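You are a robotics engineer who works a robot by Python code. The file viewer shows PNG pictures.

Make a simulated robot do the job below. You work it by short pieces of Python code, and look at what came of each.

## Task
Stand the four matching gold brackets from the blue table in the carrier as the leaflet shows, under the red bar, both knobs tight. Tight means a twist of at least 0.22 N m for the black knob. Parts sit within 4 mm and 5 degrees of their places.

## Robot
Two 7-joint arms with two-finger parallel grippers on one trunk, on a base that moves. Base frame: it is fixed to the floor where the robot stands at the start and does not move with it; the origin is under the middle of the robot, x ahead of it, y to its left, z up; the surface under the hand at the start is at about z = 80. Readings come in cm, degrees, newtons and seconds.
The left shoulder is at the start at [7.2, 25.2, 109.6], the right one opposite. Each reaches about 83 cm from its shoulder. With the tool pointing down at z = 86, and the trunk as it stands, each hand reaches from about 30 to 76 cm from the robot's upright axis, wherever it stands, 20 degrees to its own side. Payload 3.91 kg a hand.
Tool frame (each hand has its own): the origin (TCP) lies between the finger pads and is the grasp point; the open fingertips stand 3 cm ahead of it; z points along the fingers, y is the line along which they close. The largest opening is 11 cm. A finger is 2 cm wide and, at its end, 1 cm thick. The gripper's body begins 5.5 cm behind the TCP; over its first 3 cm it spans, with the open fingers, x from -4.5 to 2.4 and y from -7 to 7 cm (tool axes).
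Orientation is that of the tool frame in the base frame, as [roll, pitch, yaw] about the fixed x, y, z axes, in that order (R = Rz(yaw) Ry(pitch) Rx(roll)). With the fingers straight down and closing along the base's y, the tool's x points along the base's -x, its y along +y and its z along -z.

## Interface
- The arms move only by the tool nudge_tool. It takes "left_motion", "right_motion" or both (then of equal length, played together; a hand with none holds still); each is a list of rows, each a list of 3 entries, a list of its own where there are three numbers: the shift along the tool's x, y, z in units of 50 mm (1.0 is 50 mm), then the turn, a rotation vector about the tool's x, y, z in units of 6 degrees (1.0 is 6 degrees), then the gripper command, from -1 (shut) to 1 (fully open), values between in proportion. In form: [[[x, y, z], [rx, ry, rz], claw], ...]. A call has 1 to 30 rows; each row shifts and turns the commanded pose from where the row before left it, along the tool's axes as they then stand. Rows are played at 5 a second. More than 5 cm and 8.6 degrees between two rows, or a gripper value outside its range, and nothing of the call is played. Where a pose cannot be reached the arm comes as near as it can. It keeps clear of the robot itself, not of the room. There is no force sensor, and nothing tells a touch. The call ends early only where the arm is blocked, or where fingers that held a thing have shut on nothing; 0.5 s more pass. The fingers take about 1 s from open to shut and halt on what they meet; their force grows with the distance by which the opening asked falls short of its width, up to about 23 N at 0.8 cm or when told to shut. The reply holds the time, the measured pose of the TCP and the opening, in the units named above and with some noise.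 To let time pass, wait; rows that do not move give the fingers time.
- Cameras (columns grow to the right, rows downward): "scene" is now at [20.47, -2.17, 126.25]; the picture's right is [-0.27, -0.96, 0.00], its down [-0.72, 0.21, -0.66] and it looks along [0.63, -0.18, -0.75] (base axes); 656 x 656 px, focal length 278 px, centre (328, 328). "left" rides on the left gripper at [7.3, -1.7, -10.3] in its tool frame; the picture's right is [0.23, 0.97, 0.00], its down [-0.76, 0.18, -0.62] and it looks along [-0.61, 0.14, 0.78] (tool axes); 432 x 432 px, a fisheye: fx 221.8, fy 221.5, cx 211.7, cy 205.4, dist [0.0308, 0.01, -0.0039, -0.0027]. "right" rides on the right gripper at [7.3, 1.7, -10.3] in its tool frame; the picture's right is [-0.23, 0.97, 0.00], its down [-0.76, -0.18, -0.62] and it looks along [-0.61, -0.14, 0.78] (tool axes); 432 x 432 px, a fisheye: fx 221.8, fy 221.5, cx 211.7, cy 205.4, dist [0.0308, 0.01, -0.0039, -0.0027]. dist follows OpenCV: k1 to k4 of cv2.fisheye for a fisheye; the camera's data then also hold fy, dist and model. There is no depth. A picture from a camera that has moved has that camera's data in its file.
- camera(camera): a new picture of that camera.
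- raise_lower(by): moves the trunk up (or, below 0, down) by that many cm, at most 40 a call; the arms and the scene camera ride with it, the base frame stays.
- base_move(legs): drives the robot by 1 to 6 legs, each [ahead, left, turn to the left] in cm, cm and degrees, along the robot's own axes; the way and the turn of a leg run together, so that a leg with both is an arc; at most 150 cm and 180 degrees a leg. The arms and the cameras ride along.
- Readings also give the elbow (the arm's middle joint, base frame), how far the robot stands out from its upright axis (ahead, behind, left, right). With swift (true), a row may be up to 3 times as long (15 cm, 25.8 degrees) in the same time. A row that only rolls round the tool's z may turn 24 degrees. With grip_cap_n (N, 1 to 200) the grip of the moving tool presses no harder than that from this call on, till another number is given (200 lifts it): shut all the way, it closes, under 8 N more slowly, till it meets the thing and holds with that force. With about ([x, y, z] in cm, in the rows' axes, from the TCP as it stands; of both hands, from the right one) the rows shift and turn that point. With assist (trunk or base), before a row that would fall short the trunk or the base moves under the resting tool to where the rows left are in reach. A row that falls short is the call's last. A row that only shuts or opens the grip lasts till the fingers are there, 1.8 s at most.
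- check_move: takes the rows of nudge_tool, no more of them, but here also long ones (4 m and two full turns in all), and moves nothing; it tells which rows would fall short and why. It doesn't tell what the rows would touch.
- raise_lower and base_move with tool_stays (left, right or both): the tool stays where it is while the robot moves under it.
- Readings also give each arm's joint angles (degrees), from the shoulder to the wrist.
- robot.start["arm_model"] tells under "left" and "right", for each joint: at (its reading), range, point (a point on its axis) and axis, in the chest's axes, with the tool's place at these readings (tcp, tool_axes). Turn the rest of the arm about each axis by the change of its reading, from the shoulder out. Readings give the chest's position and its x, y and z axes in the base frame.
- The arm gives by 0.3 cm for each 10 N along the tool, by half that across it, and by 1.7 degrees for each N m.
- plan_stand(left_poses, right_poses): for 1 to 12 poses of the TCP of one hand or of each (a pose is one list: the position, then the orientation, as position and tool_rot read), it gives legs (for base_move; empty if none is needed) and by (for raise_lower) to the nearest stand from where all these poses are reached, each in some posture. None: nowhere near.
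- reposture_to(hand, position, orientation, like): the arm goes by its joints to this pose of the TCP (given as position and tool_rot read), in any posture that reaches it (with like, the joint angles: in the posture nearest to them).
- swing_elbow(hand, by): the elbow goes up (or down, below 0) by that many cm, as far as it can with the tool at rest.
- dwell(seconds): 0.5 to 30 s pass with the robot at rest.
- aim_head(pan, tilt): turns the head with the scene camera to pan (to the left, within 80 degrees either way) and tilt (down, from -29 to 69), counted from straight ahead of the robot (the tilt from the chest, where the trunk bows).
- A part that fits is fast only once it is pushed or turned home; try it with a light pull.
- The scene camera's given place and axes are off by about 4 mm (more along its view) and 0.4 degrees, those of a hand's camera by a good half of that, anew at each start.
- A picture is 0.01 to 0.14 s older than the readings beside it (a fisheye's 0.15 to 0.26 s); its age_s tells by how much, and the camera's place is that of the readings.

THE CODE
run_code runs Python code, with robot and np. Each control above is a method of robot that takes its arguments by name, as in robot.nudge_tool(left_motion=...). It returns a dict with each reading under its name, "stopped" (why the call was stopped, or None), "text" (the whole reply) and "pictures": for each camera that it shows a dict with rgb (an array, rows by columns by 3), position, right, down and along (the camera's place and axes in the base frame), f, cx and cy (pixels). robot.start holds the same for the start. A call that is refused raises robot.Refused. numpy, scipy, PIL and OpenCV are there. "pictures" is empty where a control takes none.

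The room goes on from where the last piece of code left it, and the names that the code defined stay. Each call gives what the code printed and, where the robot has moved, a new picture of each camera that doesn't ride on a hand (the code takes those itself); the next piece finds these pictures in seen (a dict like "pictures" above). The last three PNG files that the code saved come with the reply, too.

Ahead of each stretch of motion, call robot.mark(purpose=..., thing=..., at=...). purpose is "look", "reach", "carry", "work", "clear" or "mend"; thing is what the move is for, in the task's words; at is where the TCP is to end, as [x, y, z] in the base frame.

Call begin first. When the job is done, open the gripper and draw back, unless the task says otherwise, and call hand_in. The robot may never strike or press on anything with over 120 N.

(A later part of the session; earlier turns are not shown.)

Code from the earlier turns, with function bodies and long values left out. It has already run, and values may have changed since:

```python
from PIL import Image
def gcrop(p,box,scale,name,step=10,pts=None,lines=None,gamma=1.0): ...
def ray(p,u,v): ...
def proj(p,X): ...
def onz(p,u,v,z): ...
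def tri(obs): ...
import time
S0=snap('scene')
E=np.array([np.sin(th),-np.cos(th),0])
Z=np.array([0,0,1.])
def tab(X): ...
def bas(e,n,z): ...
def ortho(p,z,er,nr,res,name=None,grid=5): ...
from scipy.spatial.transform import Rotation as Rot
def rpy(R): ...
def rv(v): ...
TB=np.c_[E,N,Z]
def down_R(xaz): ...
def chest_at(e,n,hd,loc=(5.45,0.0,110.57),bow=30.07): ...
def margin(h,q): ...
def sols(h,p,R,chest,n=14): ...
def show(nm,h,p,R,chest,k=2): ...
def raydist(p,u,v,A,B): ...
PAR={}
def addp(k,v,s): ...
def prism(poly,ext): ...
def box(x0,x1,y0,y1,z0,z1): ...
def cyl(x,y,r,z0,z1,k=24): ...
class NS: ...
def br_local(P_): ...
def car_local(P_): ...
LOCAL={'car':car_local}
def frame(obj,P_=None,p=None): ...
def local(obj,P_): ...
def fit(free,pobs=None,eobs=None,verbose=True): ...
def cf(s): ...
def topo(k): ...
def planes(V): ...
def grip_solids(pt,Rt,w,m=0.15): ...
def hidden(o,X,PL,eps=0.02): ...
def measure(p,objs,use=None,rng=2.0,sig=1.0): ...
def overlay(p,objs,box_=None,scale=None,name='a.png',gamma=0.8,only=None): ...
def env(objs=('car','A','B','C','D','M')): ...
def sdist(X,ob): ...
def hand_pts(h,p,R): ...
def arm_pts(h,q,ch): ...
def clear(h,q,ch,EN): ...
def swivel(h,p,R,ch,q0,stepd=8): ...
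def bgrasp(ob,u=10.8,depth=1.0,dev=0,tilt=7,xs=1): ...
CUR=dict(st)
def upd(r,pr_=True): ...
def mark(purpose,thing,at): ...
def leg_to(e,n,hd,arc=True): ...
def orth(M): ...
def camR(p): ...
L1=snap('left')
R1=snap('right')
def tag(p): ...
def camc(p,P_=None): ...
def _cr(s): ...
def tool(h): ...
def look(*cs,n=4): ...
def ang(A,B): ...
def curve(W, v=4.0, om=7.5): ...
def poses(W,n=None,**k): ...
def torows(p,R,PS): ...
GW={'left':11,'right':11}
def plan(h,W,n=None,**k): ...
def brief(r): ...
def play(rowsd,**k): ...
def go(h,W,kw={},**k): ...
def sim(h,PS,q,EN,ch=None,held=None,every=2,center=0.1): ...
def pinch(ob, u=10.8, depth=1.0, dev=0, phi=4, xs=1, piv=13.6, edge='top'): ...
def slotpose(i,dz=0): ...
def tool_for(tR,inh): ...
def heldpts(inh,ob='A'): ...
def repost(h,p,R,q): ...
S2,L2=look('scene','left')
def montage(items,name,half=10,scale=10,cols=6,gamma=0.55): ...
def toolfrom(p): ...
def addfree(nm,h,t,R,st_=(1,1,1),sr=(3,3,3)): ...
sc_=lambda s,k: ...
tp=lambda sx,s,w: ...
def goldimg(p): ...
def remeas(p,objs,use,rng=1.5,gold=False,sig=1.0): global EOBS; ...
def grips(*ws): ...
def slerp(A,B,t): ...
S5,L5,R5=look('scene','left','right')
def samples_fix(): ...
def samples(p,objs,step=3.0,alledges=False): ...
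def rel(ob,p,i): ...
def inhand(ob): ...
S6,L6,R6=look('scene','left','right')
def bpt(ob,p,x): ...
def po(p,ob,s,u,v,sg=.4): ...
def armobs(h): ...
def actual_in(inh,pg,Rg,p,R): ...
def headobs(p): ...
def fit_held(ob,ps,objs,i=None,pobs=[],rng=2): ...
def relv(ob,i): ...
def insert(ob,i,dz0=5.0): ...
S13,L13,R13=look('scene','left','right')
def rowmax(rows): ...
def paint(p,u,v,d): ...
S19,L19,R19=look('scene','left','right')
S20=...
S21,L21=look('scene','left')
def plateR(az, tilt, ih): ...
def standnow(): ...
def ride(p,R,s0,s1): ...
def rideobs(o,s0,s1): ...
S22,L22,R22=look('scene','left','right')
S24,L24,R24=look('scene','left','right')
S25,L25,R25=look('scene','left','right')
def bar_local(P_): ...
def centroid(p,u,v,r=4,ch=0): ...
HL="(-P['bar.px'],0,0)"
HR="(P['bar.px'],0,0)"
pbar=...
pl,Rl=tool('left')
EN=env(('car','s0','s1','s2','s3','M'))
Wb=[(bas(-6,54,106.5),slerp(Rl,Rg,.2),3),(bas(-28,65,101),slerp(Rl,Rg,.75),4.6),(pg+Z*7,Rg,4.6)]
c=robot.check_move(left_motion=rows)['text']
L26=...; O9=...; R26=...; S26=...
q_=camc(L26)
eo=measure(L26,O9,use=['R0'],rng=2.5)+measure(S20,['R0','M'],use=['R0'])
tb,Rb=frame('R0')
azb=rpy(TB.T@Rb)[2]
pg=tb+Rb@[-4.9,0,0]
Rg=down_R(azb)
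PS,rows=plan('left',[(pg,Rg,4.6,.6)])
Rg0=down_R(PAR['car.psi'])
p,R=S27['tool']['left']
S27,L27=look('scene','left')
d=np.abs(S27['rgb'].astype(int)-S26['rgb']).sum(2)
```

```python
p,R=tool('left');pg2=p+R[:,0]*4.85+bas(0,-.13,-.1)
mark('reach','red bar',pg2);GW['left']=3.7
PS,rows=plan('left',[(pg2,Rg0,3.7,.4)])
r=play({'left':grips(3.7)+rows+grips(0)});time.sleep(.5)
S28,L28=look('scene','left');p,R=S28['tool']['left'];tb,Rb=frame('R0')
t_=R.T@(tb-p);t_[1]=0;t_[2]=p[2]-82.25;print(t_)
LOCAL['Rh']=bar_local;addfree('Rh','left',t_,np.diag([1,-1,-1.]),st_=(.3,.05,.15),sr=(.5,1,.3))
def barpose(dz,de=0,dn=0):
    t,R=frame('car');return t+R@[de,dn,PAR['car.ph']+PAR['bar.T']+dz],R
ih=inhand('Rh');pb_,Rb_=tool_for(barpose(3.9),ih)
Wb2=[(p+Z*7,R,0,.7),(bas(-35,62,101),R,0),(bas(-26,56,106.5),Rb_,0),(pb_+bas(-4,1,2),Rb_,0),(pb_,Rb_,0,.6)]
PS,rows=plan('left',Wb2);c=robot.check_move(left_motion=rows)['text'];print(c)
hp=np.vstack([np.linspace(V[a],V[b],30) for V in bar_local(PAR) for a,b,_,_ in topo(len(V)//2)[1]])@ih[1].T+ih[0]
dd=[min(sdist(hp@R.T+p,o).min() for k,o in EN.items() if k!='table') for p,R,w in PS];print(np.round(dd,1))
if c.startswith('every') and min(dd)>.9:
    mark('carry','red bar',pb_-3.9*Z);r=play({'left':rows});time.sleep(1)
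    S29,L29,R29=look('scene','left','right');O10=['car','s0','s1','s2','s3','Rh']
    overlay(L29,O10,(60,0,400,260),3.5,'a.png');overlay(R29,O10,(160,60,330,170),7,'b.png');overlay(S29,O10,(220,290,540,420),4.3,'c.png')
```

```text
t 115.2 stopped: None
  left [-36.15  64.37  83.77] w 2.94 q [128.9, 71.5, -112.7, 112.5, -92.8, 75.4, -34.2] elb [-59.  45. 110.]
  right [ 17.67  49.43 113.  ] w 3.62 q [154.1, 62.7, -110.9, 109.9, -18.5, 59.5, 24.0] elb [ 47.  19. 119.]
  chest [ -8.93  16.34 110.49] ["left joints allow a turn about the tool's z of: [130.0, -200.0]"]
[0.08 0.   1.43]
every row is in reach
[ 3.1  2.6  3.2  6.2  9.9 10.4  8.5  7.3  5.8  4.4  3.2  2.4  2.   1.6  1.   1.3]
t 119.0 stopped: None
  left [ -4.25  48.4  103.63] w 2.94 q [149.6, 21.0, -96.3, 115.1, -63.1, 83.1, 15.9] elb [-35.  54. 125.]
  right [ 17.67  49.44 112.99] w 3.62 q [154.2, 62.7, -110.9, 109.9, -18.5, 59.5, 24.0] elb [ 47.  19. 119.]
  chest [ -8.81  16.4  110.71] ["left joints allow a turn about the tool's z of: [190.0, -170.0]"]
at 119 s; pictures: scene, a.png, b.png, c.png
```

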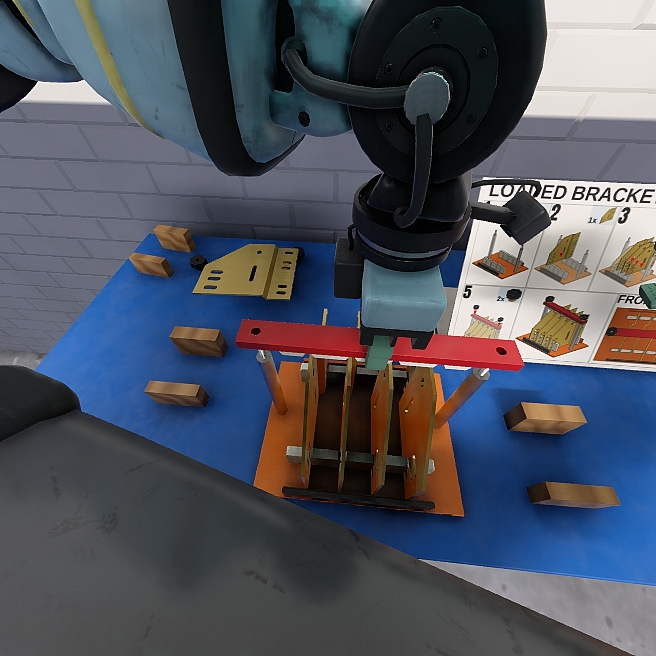

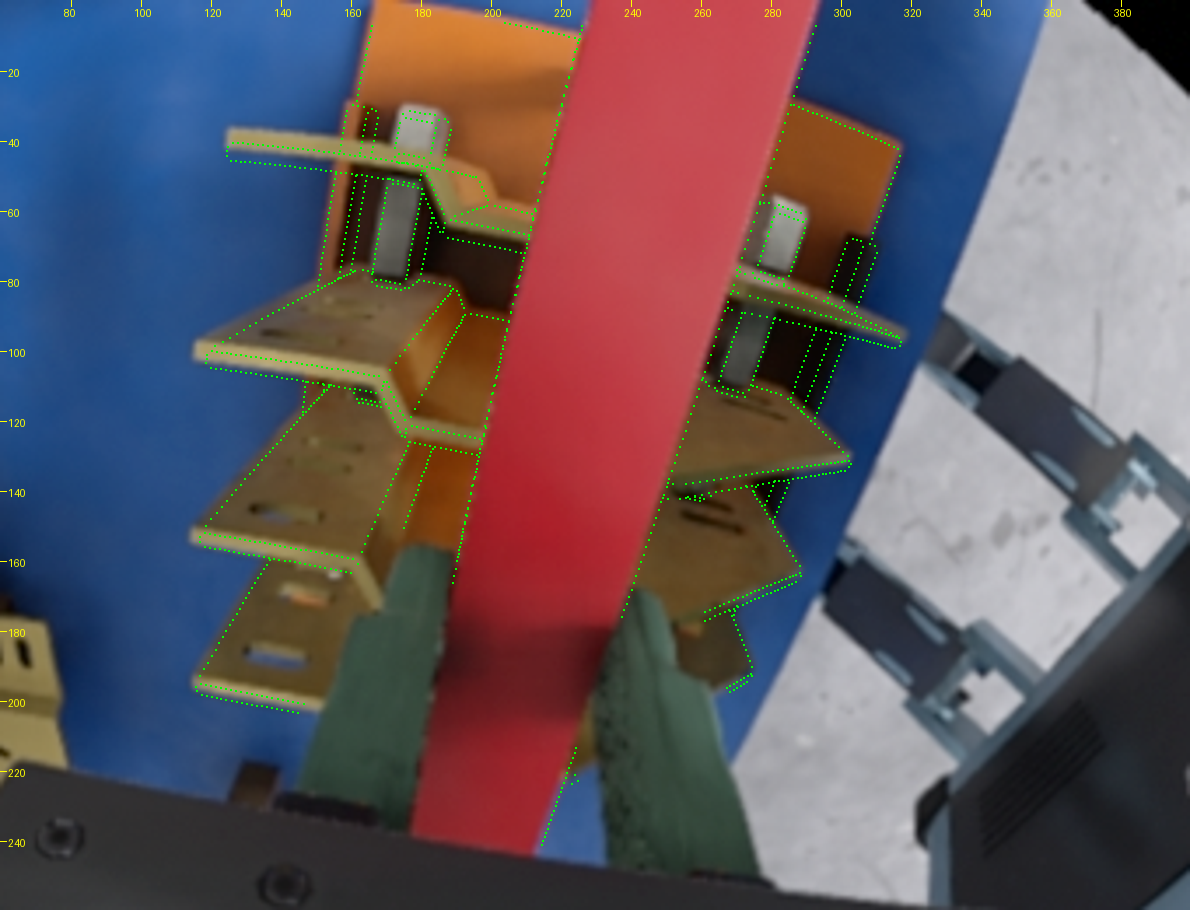

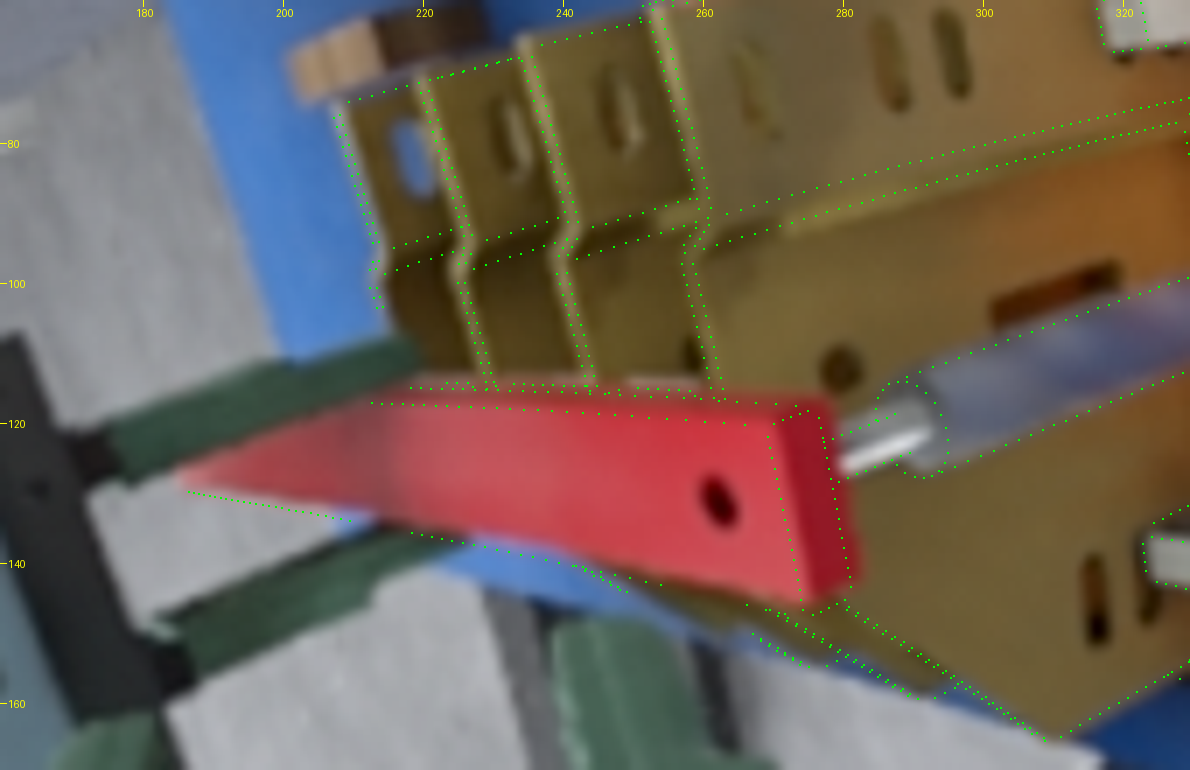

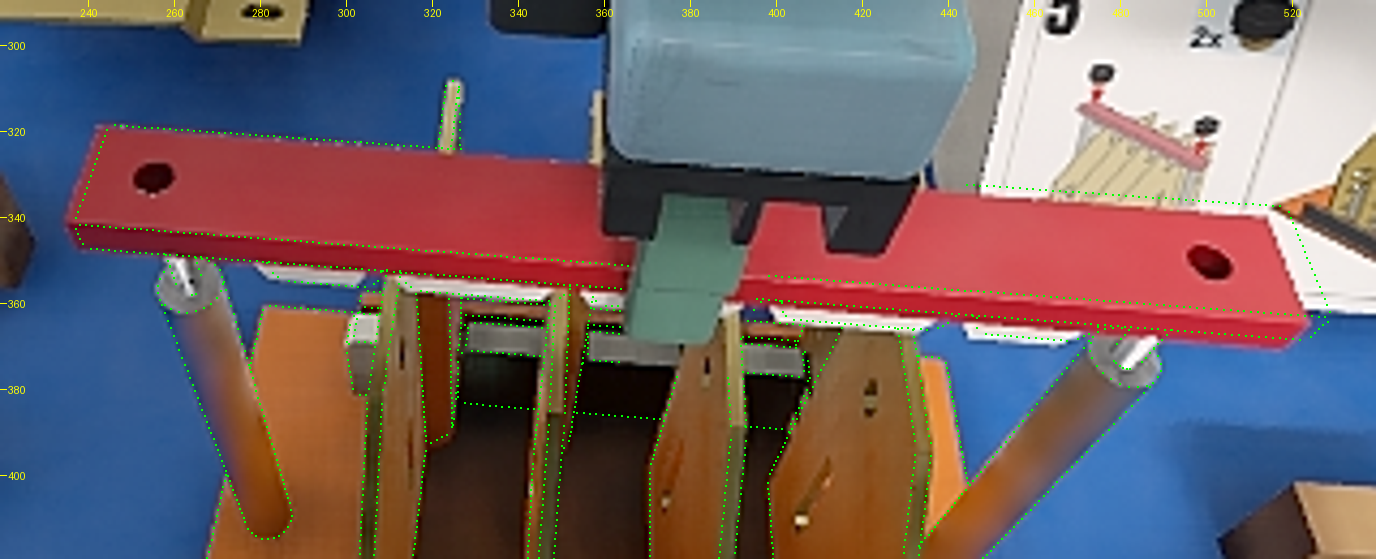

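```python
_camc2=camc
def camc(p,P_=None):
    P_=P_ or PAR;q=_camc2(p,P_);o=p.get('own')
    if o:
        Q=rv(np.radians([P_[f'{o}.r{i}'] for i in range(3)]));q['position']=q['position']+[P_[f'{o}.t{i}'] for i in range(3)]
        for k in('right','down','along'): q[k]=Q@q[k]
    return q
NOWN=[0]
def own(p,s=.1,r=.15):
    if 'own' not in p:
        NOWN[0]+=1;p['own']=f'o{NOWN[0]}'
        for i in range(3): addp(f"{p['own']}.t{i}",0,s);addp(f"{p['own']}.r{i}",0,r)
    return p['own']+'.'
S29,L29,R29=look('scene','left','right',n=8)
def cpt(p,s): t,R=frame('car');return proj(camc(p),t+R@np.array(cf(s)(PAR)))[0]
its=[(p,*cpt(p,s)) for p,s in[(S26,'(-c.px,0,c.pt)'),(S26,'(-c.px,0,c.ph)'),(S26,'(c.px,0,c.pt)'),(S26,'(c.px,0,c.ph)'),(R26,'(-c.px,0,c.pt)'),(R26,'(c.px,0,c.pt)'),(R26,'(c.px,0,c.ph)'),(L6,'(-c.px,0,c.pt)'),(L5,'(-c.px,0,c.pt)'),(L24,'(c.px,0,c.pt)'),(S19,'(-c.px,0,c.pt)'),(R13,'(c.px,0,c.pt)')]]
montage(its,'a.png',half=12,scale=12,cols=4,gamma=1);print([np.round(i[1:],1) for i in its])
for a,b in[(S26,S29),(R26,R29)]: print(b['position']-a['position'],ang(camR(a),camR(b)))
```

```text
[array([259.3, 342.3]), array([263.9, 355.8]), array([492.4, 359.7]), array([480.8, 372.6]), array([194.3, 120.2]), array([272.9, 127.6]), array([289.7, 120.9]), array([294.1, 225.8]), array([282.7, 178.5]), array([128.6, 182.3]), array([470.3, 398.8]), array([108. , 128.5])]
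[ 0.04 -0.01 -0.08] 0.008518860261036997
[ 0.02  0.01 -0.01] 0.02634274806326471
at 119 s; pictures: a.png
```

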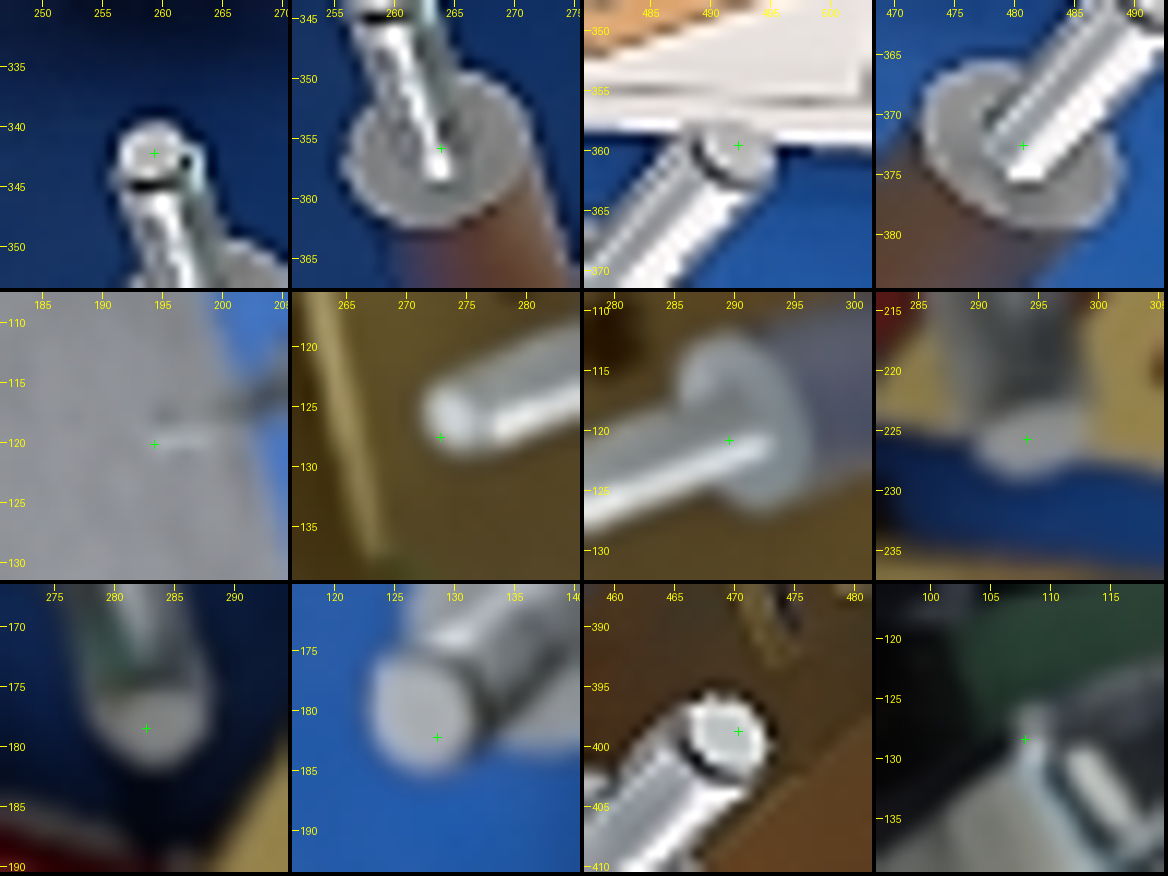

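```python
ps_=[po(S26,'car','(-c.px,0,c.pt)',259,342.4,.15),po(S26,'car','(c.px,0,c.pt)',492.2,360.1,.15),po(S26,'car','(-c.px,0,c.ph)',263.7,355.9,.15),po(S26,'car','(c.px,0,c.ph)',480.5,372.4,.15),
 po(R26,'car','(c.px,0,c.pt)',273.3,125.8,.15),po(R26,'car','(c.px,0,c.ph)',290.8,119.5,.15),po(R26,'car','(-c.px,0,c.pt)',194.2,119.3,.4)]
os_=[own(S26),own(R26,.2,.3)]
for it in range(2):
    fit(os_+['car.pt','car.px'],pobs=ps_,eobs=sum([measure(p,O9,use=['car'],sig=3) for p in(S26,R26)],[]),verbose=it==1)
addp('bar.px',PAR['car.px'],.002);addp('bar.W',1.5,.02);addp('bar.T',1,.05);addp('bar.L',14.25,.1);addp('bar.hc',1.3,.2);addp('bar.tc',1.2,.2)
LOCAL['Rw']=bar_local;Ow=['car','s0','s1','s2','s3','Rw']
def barfit(S,R_,dims=False,guess=None):
    S['own']=S26['own'];R_['own']=R26['own']
    addfree('Rw',None,*frame('Rh',PAR,S),st_=(.3,.3,.3),sr=(1,1,1))
    g=guess or [bpt('Rw',p,s) for p,s in[(S,HL),(S,HR),(R_,HR)]]
    pb=[po(p,'Rw',s,*centroid(p,*uv,8),.15) for (p,s),uv in zip([(S,HL),(S,HR),(R_,HR)],g)]
    fit(['Rw.'],pobs=pb,eobs=[],verbose=False)
    for it in range(3): fit(['Rw.']+(['bar.'] if dims else []),pobs=pb,eobs=sum([measure(p,Ow,use=['Rw'],rng=2.5 if it==0 else 1.5,sig=1.2) for p in(S,R_)],[]),verbose=it==2)
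    t,R=frame('Rw');t0,R0_=barpose(0)
    for s in(-1,1): x=np.array([s*PAR['bar.px'],0,-1]);print(' hole',s,R0_.T@(t+R@x-t0-R0_@x))
    print(' rot',np.degrees(Rot.from_matrix(R0_.T@R).as_rotvec()))
    pt,Rt=S['tool']['left'];addfree('Rh','left',Rt.T@(t-pt),Rt.T@R)
barfit(S29,R29,True,[(255,330.5),(500.5,350),(262,131.3)])
print(inhand('Rh'))
overlay(R29,Ow,(160,60,330,170),7,'b.png');overlay(S29,Ow,(220,290,540,420),4.3,'c.png')
```

```text
car.px=12.48(0.03) car.pt=19.42(0.02) o1.t0=0.01(0.06) o1.r0=-0.03(0.08) o1.t1=0.01(0.06) o1.r1=0.05(0.09) o1.t2=0.06(0.06) o1.r2=-0.02(0.06) o2.t0=-0.26(0.07) o2.r0=0.05(0.16) o2.t1=0.25(0.11) o2.r1=-0.34(0.16) o2.t2=-0.05(0.11) o2.r2=0.01(0.15)
pt rms 1.09
edge mad [('s', 'car', 427, 0.13), ('r', 'car', 216, 0.29)]
bar.L=14.26(0.03) bar.W=1.49(0.01) bar.T=1.05(0.03) bar.hc=1.22(0.15) bar.tc=1.17(0.09) bar.hl=10.00(0.18) bar.px=12.48(0.00) bar.hr=0.42(0.10) Rw.t0=-0.02(0.02) Rw.r0=0.62(0.20) Rw.t1=0.25(0.01) Rw.r1=-0.26(0.66) Rw.t2=-0.08(0.02) Rw.r2=-0.24(0.08)
pt rms 0.71
edge mad [('s', 'Rw', 270, 0.13), ('r', 'Rw', 56, 0.26)]
 hole -1 [0.03 0.02 3.8 ]
 hole 1 [ 0.02 -0.05  3.49]
 rot [ 0.23  0.7  -0.17]
(array([-0.16,  0.08,  1.51]), array([[ 1.  ,  0.  ,  0.01],
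       [ 0.  , -1.  ,  0.  ],
       [ 0.01, -0.  , -1.  ]]))
at 119 s; pictures: b.png, c.png
```

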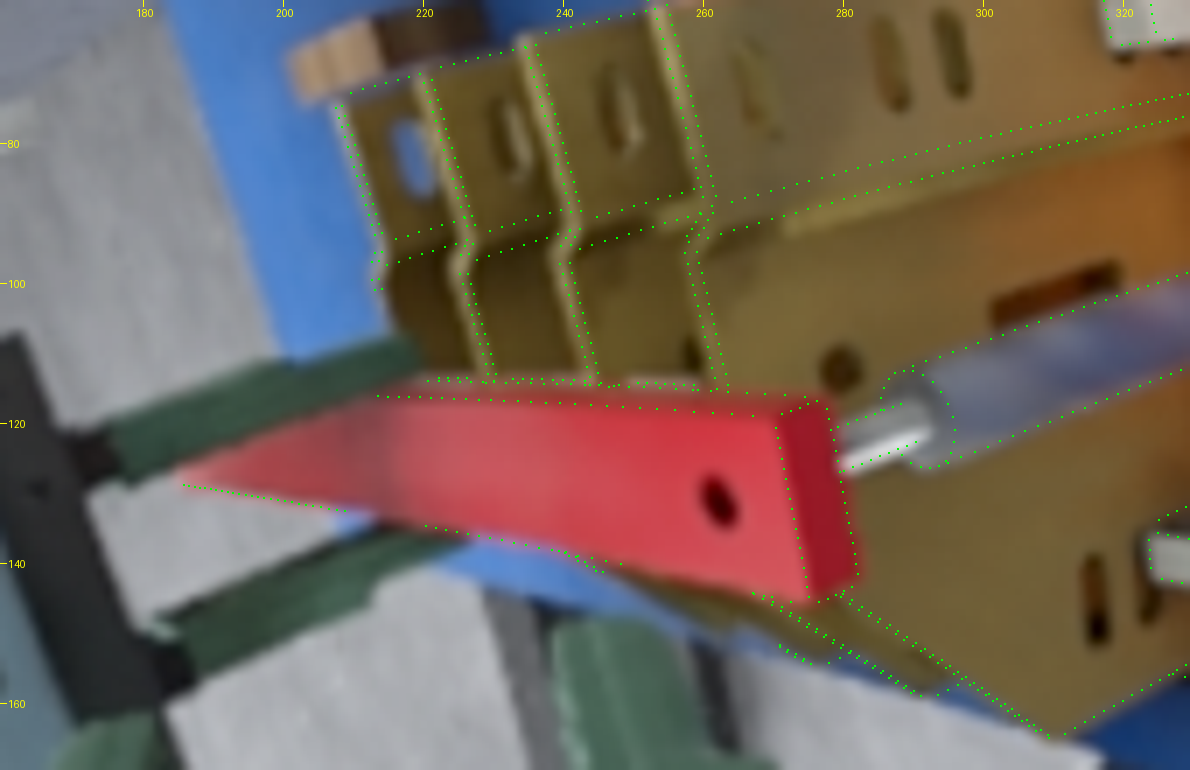

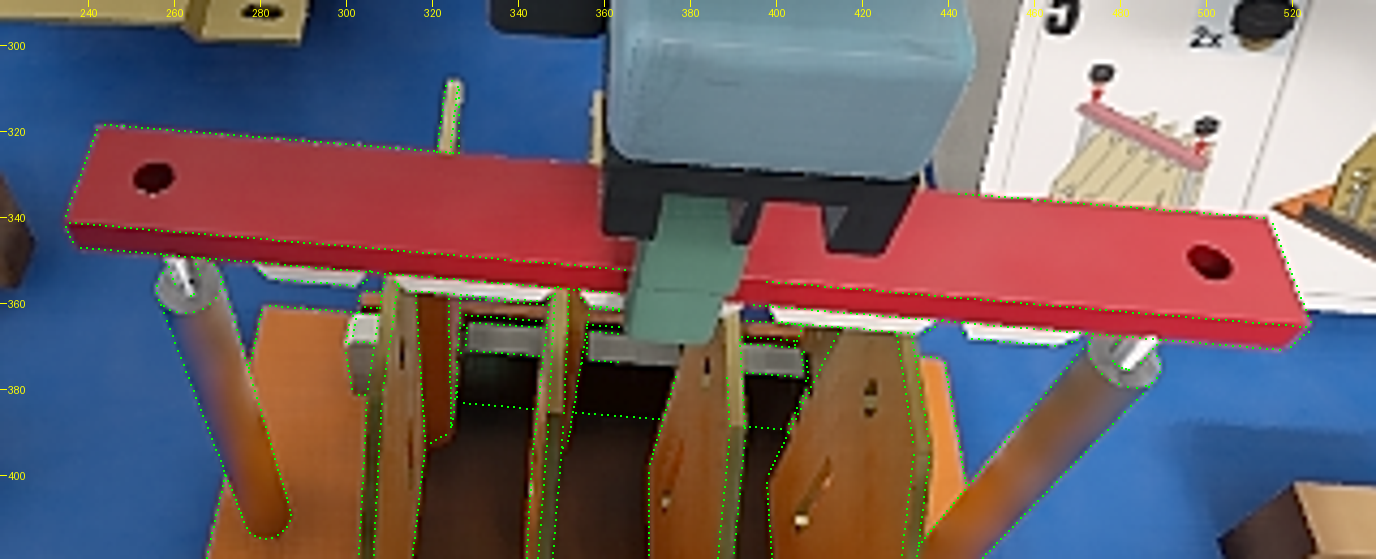

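```python
r=go('left',[(*tool_for(barpose(2.2),inhand('Rh')),0,.1)]);time.sleep(.8)
S30,R30=look('scene','right',n=6);ih0=inhand('Rh')
barfit(S30,R30);print(inhand('Rh')[0]-ih0[0])
overlay(R30,Ow,(160,60,330,170),7,'b.png');overlay(S30,Ow,(220,290,540,420),4.3,'c.png')
```

```text
t 120.4 stopped: None
  left [ -4.21  48.25 102.23] w 2.94 q [148.1, 21.5, -97.1, 116.5, -64.8, 81.4, 16.7] elb [-34.  54. 124.]
  right [ 17.68  49.44 112.99] w 3.62 q [154.2, 62.7, -110.9, 109.9, -18.5, 59.5, 24.0] elb [ 47.  19. 119.]
  chest [ -8.8   16.4  110.71] ["left joints allow a turn about the tool's z of: [190.0, -160.0]"]
  rows 5 err [-0.05 -0.17  0.06] [-0.3   0.15 -0.08]
Rw.t0=0.07(0.02) Rw.r0=0.00(0.19) Rw.t1=-0.01(0.01) Rw.r1=0.36(0.55) Rw.t2=0.02(0.02) Rw.r2=0.09(0.08)
pt rms 1.24
edge mad [('s', 'Rw', 233, 0.25), ('r', 'Rw', 49, 0.25)]
 hole -1 [-0.07 -0.12  2.3 ]
 hole 1 [-0.07 -0.12  2.27]
 rot [-0.64  0.06  0.  ]
[-0.01 -0.07 -0.02]
at 120 s; pictures: scene, b.png, c.png
```

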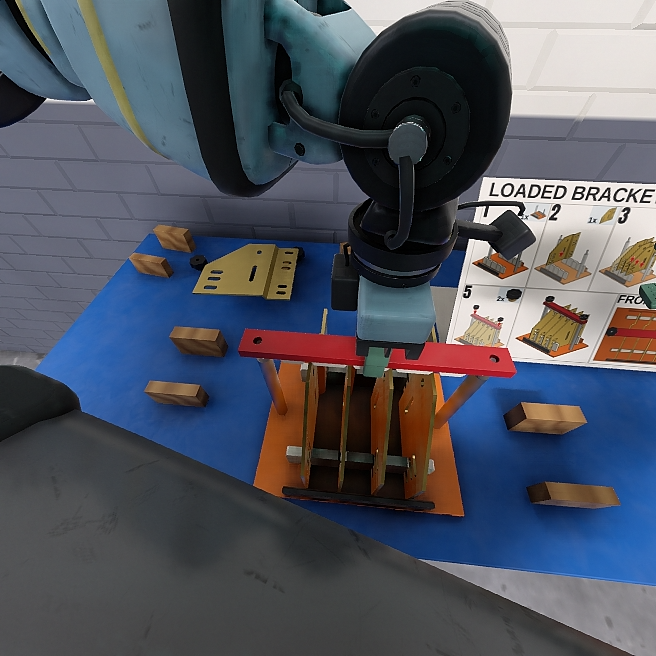

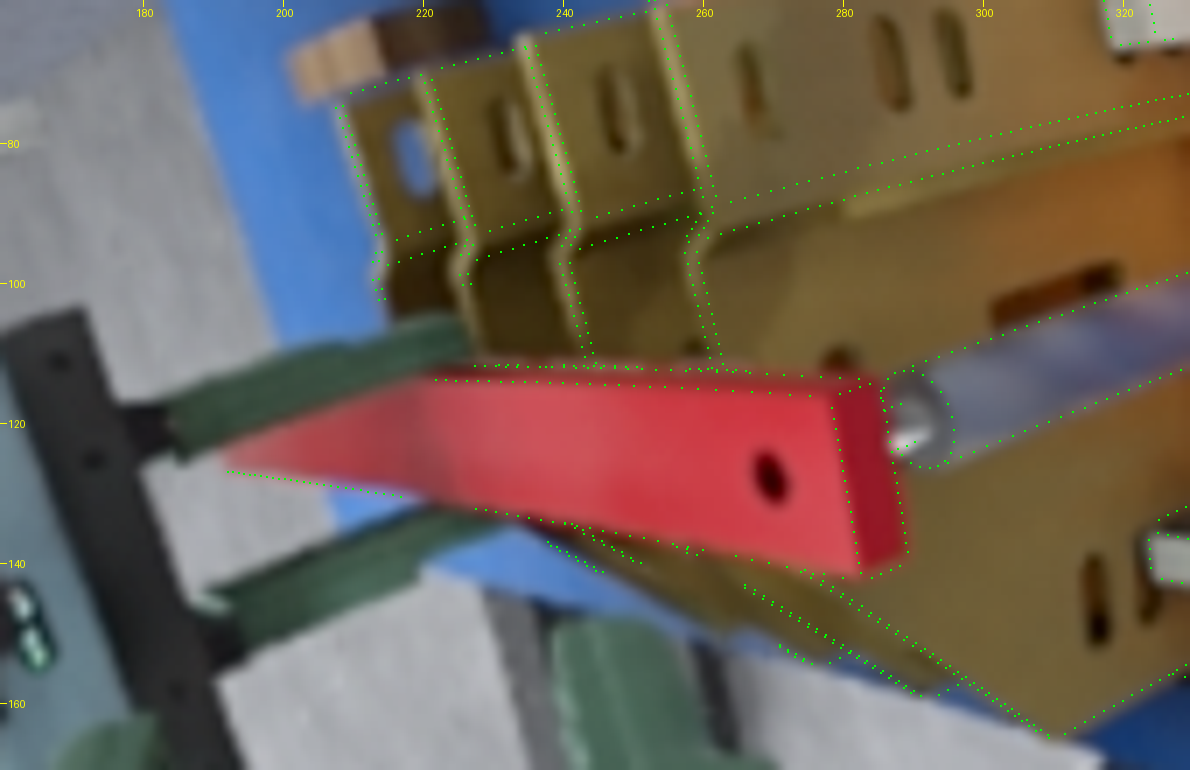

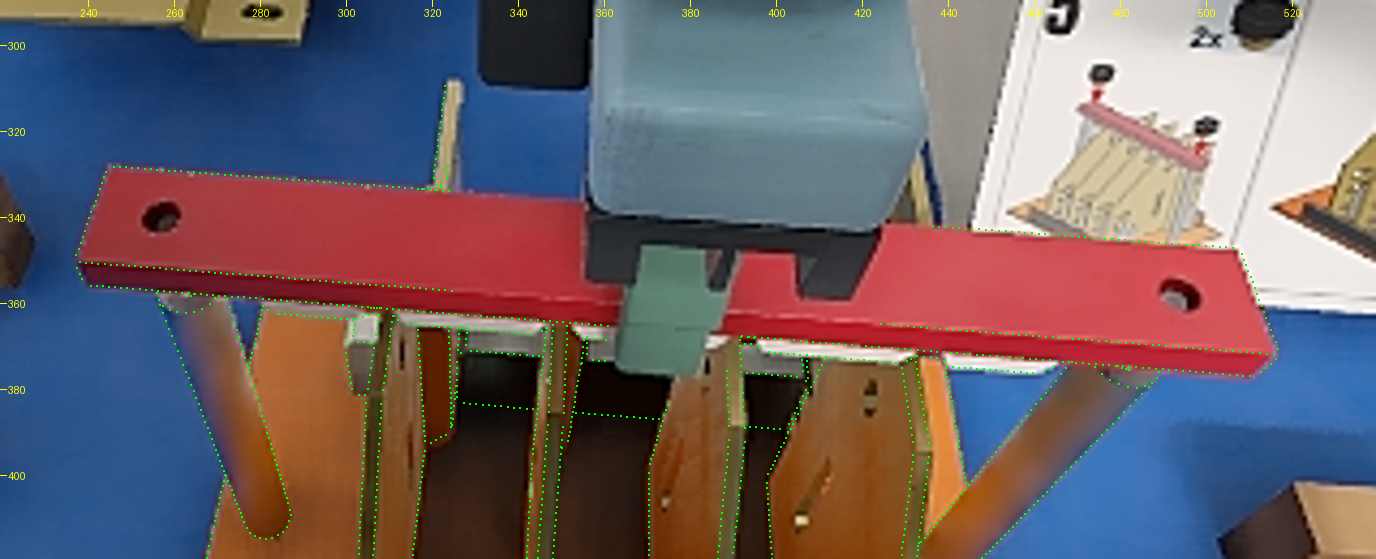

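```python
p,R=tool('left');Q=rv(E*np.radians(.35))
r=go('left',[(p+bas(.04,.1,-.4),Q@R,0,.12),(p+bas(.05,.12,-2.4),Q@R,0,.14)]);time.sleep(.8)
S31,L31,R31=look('scene','left','right',n=6)
def barfit2(S,R_,init):
    S['own']=S26['own'];R_['own']=R26['own'];addfree('Rw',None,*init,st_=(.15,.15,.3),sr=(1,1,1))
    for it in range(3): fit(['Rw.'],pobs=[],eobs=sum([measure(p,Ow,use=['Rw'],rng=2.5 if it==0 else 1.5,sig=1.2) for p in(S,R_)],[]),verbose=it==2)
    t,R=frame('Rw');t0,R0_=barpose(0)
    for s in(-1,1): x=np.array([s*PAR['bar.px'],0,-1]);print(' hole',s,R0_.T@(t+R@x-t0-R0_@x))
barfit2(S31,R31,frame('Rh',PAR,S31))
overlay(R31,Ow,(160,60,330,170),7,'b.png');overlay(S31,Ow,(220,290,540,420),4.3,'c.png')
montage([(L26,64,162),(S20,267.5,285),(L21,170,172),(L2,182,4),(S26,198,261),(S26,299,252)],'a.png',half=24,scale=8,cols=3,gamma=.5)
```

```text
t 121.7 stopped: None
  left [ -4.32  48.43 100.2 ] w 2.94 q [146.3, 21.2, -98.8, 117.7, -67.9, 79.7, 17.8] elb [-34.  55. 123.]
  right [ 17.67  49.41 113.02] w 3.62 q [154.2, 62.7, -110.9, 109.9, -18.5, 59.5, 24.0] elb [ 47.  19. 119.]
  chest [ -8.82  16.37 110.72] ["left joints allow a turn about the tool's z of: [190.0, -160.0]"]
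  rows 6 err [-0.15  0.03  0.32] [0.21 0.07 0.  ]
Rw.t0=-0.04(0.03) Rw.r0=-0.12(0.25) Rw.t1=-0.06(0.03) Rw.r1=0.18(0.59) Rw.t2=0.04(0.04) Rw.r2=-0.10(0.13)
edge mad [('s', 'Rw', 197, 0.24), ('r', 'Rw', 52, 0.23)]
 hole -1 [-0.1   0.05  0.23]
 hole 1 [-0.1   0.01  0.25]
at 122 s; pictures: scene, b.png, c.png, a.png
```

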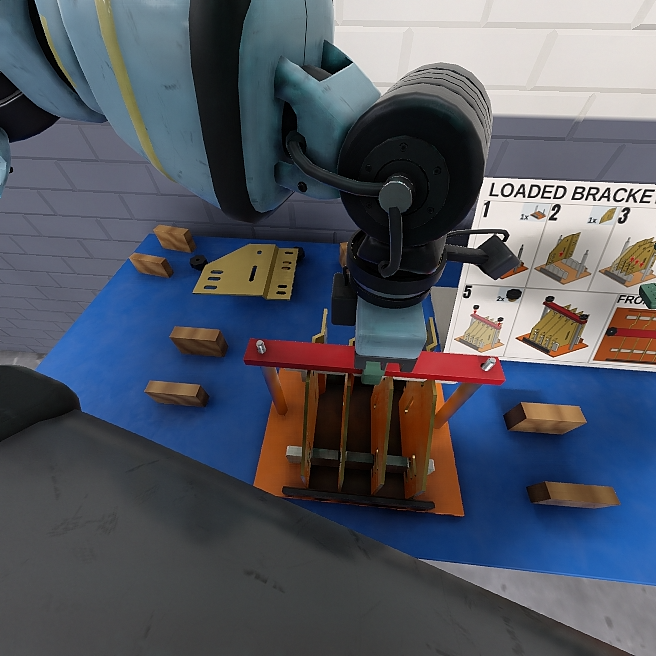

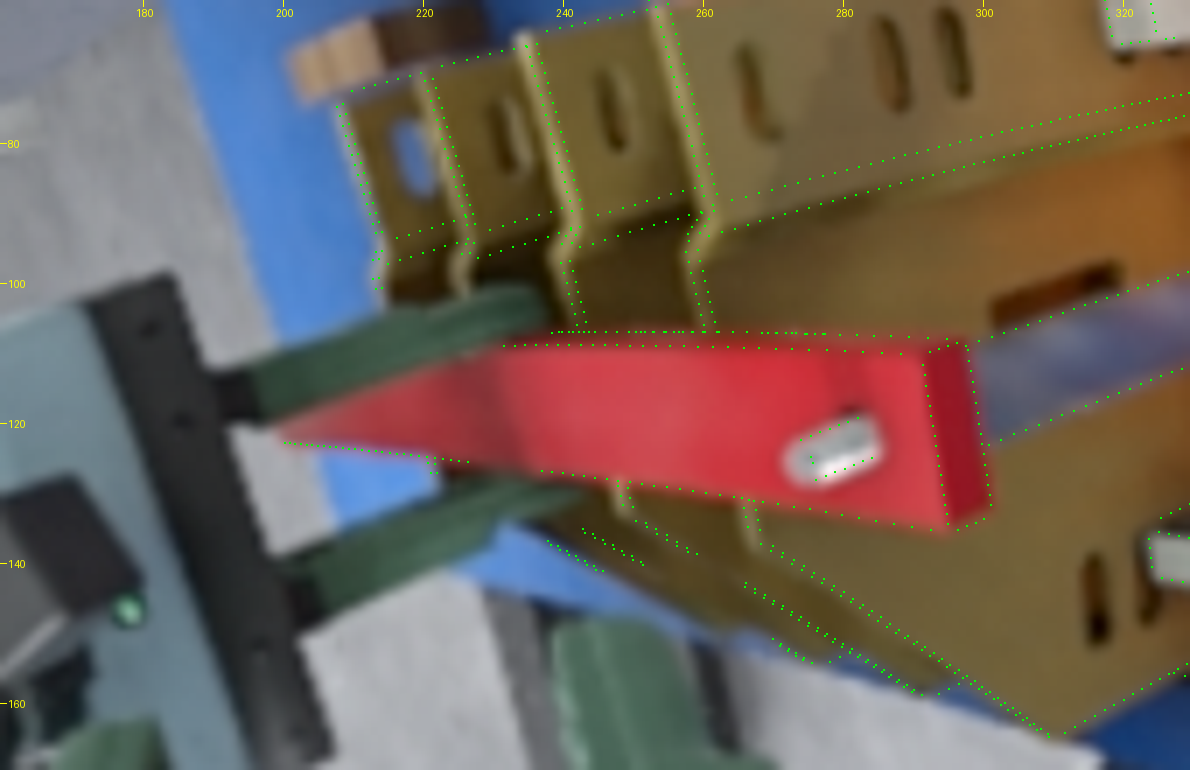

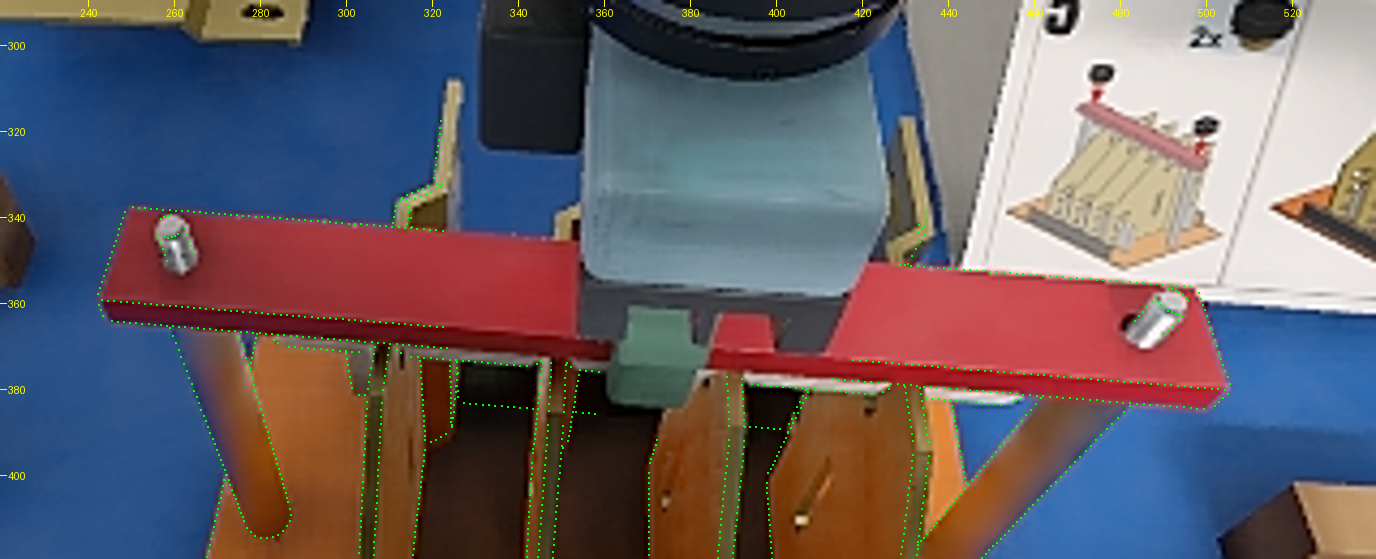

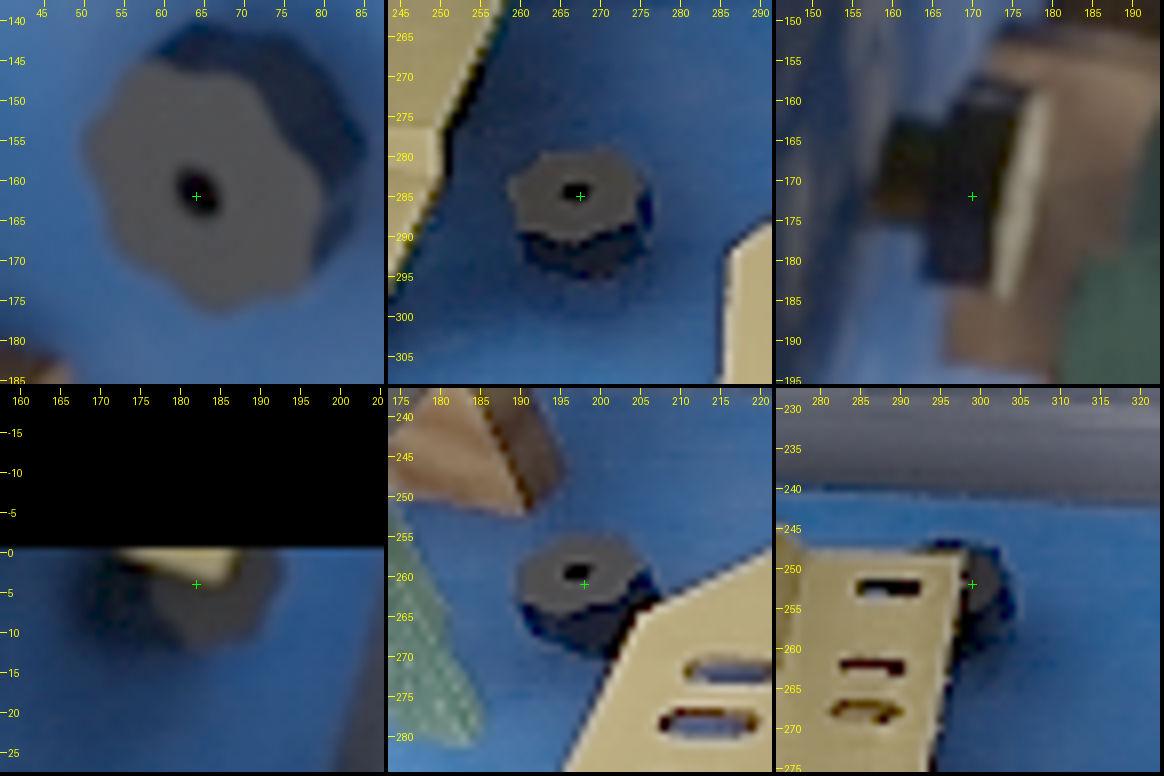

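```python
p,R=tool('left');mark('work','red bar',p-.35*Z)
r=go('left',[(p+bas(.12,0,-.4),R,0,.06)]);time.sleep(.8)
S32,L32,R32=look('scene','left','right',n=6)
barfit2(S32,R32,frame('Rw'))
overlay(L32,Ow,(60,0,400,260),3.5,'a.png');gcrop(S32,(270,350,480,410),6.5,'c.png',gamma=.7)
```

```text
t 122.3 stopped: None
  left [ -4.32  48.43 100.2 ] w 2.94 q [146.3, 21.1, -98.7, 117.5, -67.9, 79.8, 17.7] elb [-35.  55. 123.]
  right [ 17.52  49.33 112.87] w 3.62 q [154.2, 62.7, -110.9, 109.9, -18.5, 59.5, 24.0] elb [ 47.  19. 119.]
  chest [ -8.84  16.4  110.56] ["left joints allow a turn about the tool's z of: [190.0, -170.0]"]
  rows 2 err [-0.12 -0.01  0.4 ] [-0.03 -0.    0.  ]
Rw.t0=0.03(0.03) Rw.r0=-0.02(0.24) Rw.t1=-0.03(0.03) Rw.r1=-0.07(0.59) Rw.t2=-0.05(0.04) Rw.r2=-0.02(0.12)
edge mad [('s', 'Rw', 199, 0.14), ('r', 'Rw', 50, 0.13)]
 hole -1 [-0.07  0.09  0.18]
 hole 1 [-0.07  0.04  0.2 ]
at 122 s; pictures: scene, a.png, c.png
```

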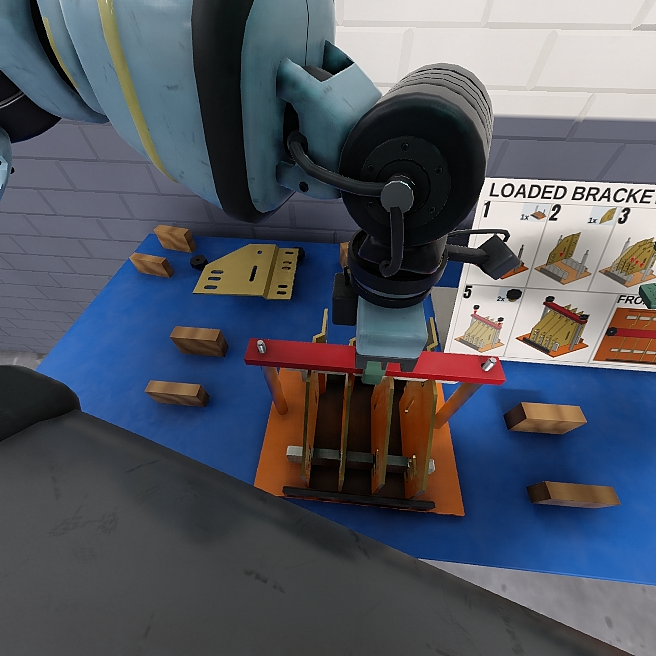

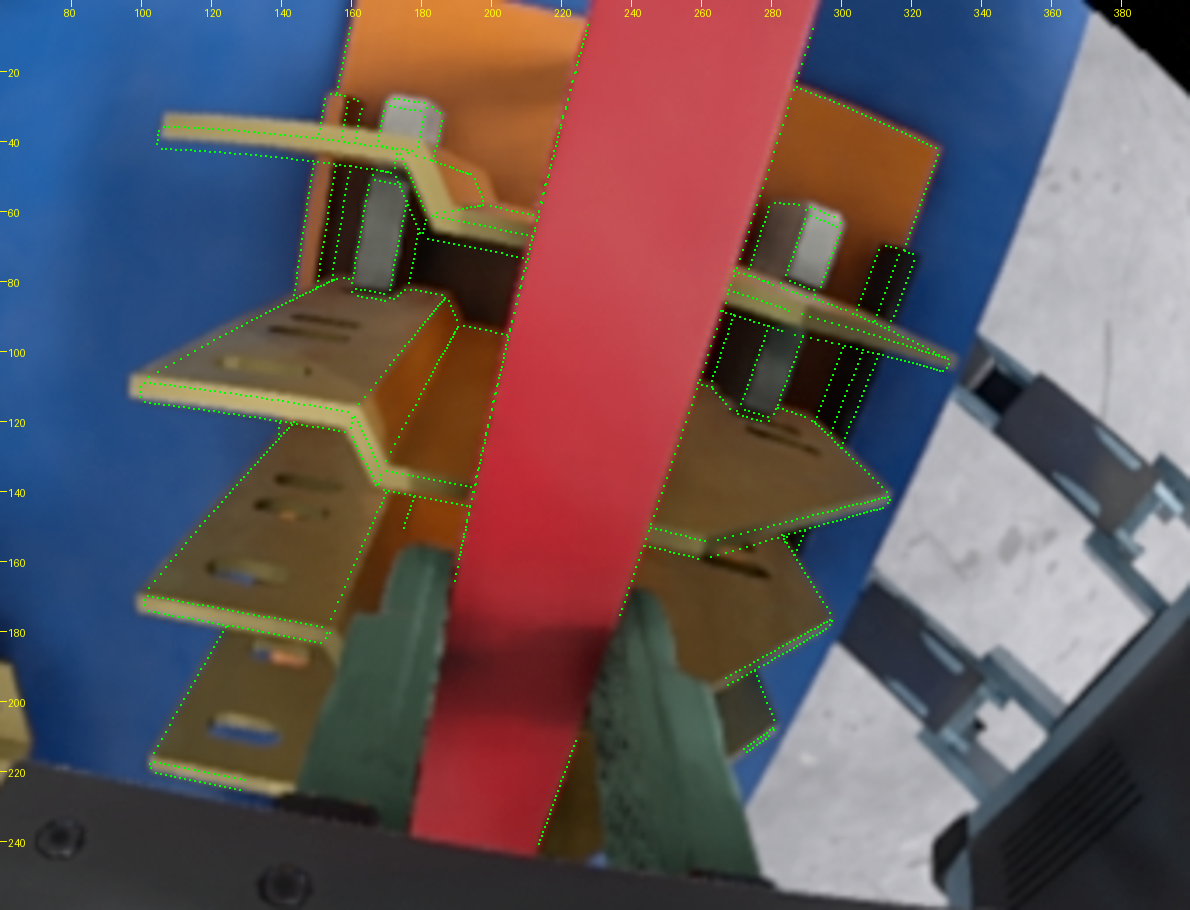

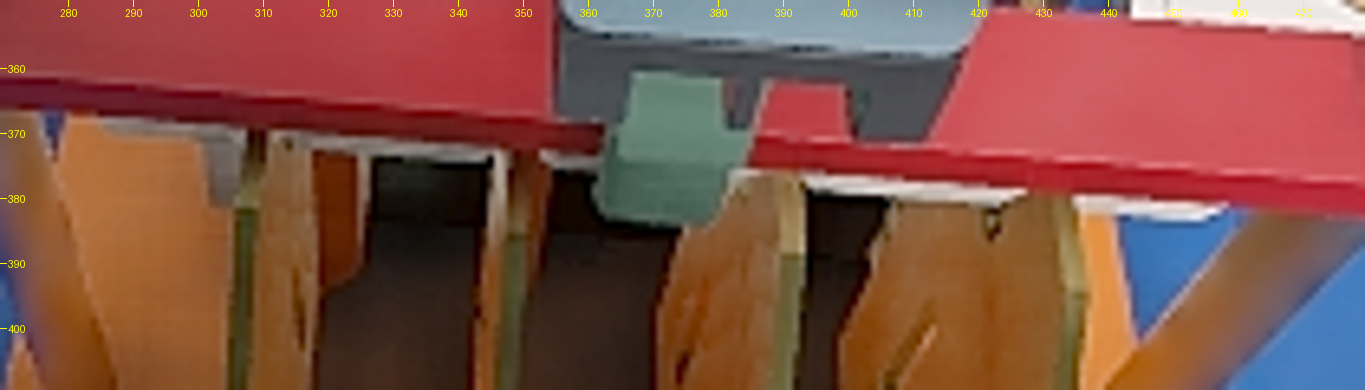

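```python
X,e=tri([(camc(L26),64.3,161.6),(camc(S20),267,284.6),(camc(S26),197.2,259.6),(camc(L21),176.2,172),(camc(S0),173.1,258.8)]);print(tab(X),e)
zk=X[2];k1=tab(X)
def gam(im,g=.5): return Image.fromarray((255*(np.array(im)/255.)**g).astype(np.uint8))
ims=[ortho(camc(L26),zk,(k1[0]-4,k1[0]+4),(k1[1]-4,k1[1]+4),.02,grid=1),ortho(camc(S20),zk,(k1[0]-4,k1[0]+4),(k1[1]-4,k1[1]+4),.02,grid=1),ortho(camc(L2),zk,(-25,-17),(84,92),.02,grid=1),ortho(camc(L1),zk,(-25,-17),(84,92),.02,grid=1),ortho(camc(S20),zk,(-25,-17),(84,92),.02,grid=1),ortho(camc(R1),zk,(-25,-17),(84,92),.02,grid=1)]
M_=Image.new('RGB',(1212,808))
for i,im in enumerate(ims): M_.paste(gam(im),((i%3)*404,(i//3)*404))
M_.save('a.png')
q_=camc(L21);D=np.linalg.norm(X-q_['position'])
for nm,u,v in[('hub bottom',158.3,168.5),('head bottom',165,170.5),('top',176.2,172),('hub l',162,162),('hub r',160,175.5),('head l',173,159),('head r',168,183.3)]: print(nm,tab(q_['position']+ray(q_,u,v)*D*np.cos(np.arcsin(ray(q_,176.2,172)[2]))/np.hypot(*ray(q_,u,v)[:2])))
print([tab(onz(camc(S22),u,v,z)) for u,v,z in[(237,286,84.6),(234,293,84.6),(250,252,85.6)]])
```

```text
[-44.11  82.79  82.51] [array([-0.2,  0.8]), array([ 0.1, -0.3]), array([-0.1, -0.2]), array([-0.4,  0.6]), array([0.5, 0.3])]
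hub bottom [-44.08  82.86  79.99]
head bottom [-44.11  82.78  80.97]
top [-44.08  82.87  82.56]
hub l [-43.77  83.8   80.32]
hub r [-44.4   82.01  80.42]
head l [-43.56  84.47  81.75]
head r [-44.72  81.23  81.75]
[array([-49.69,  79.99,  84.6 ]), array([-49.87,  77.92,  84.6 ]), array([-48.58,  90.18,  85.6 ])]
at 122 s; pictures: a.png
```

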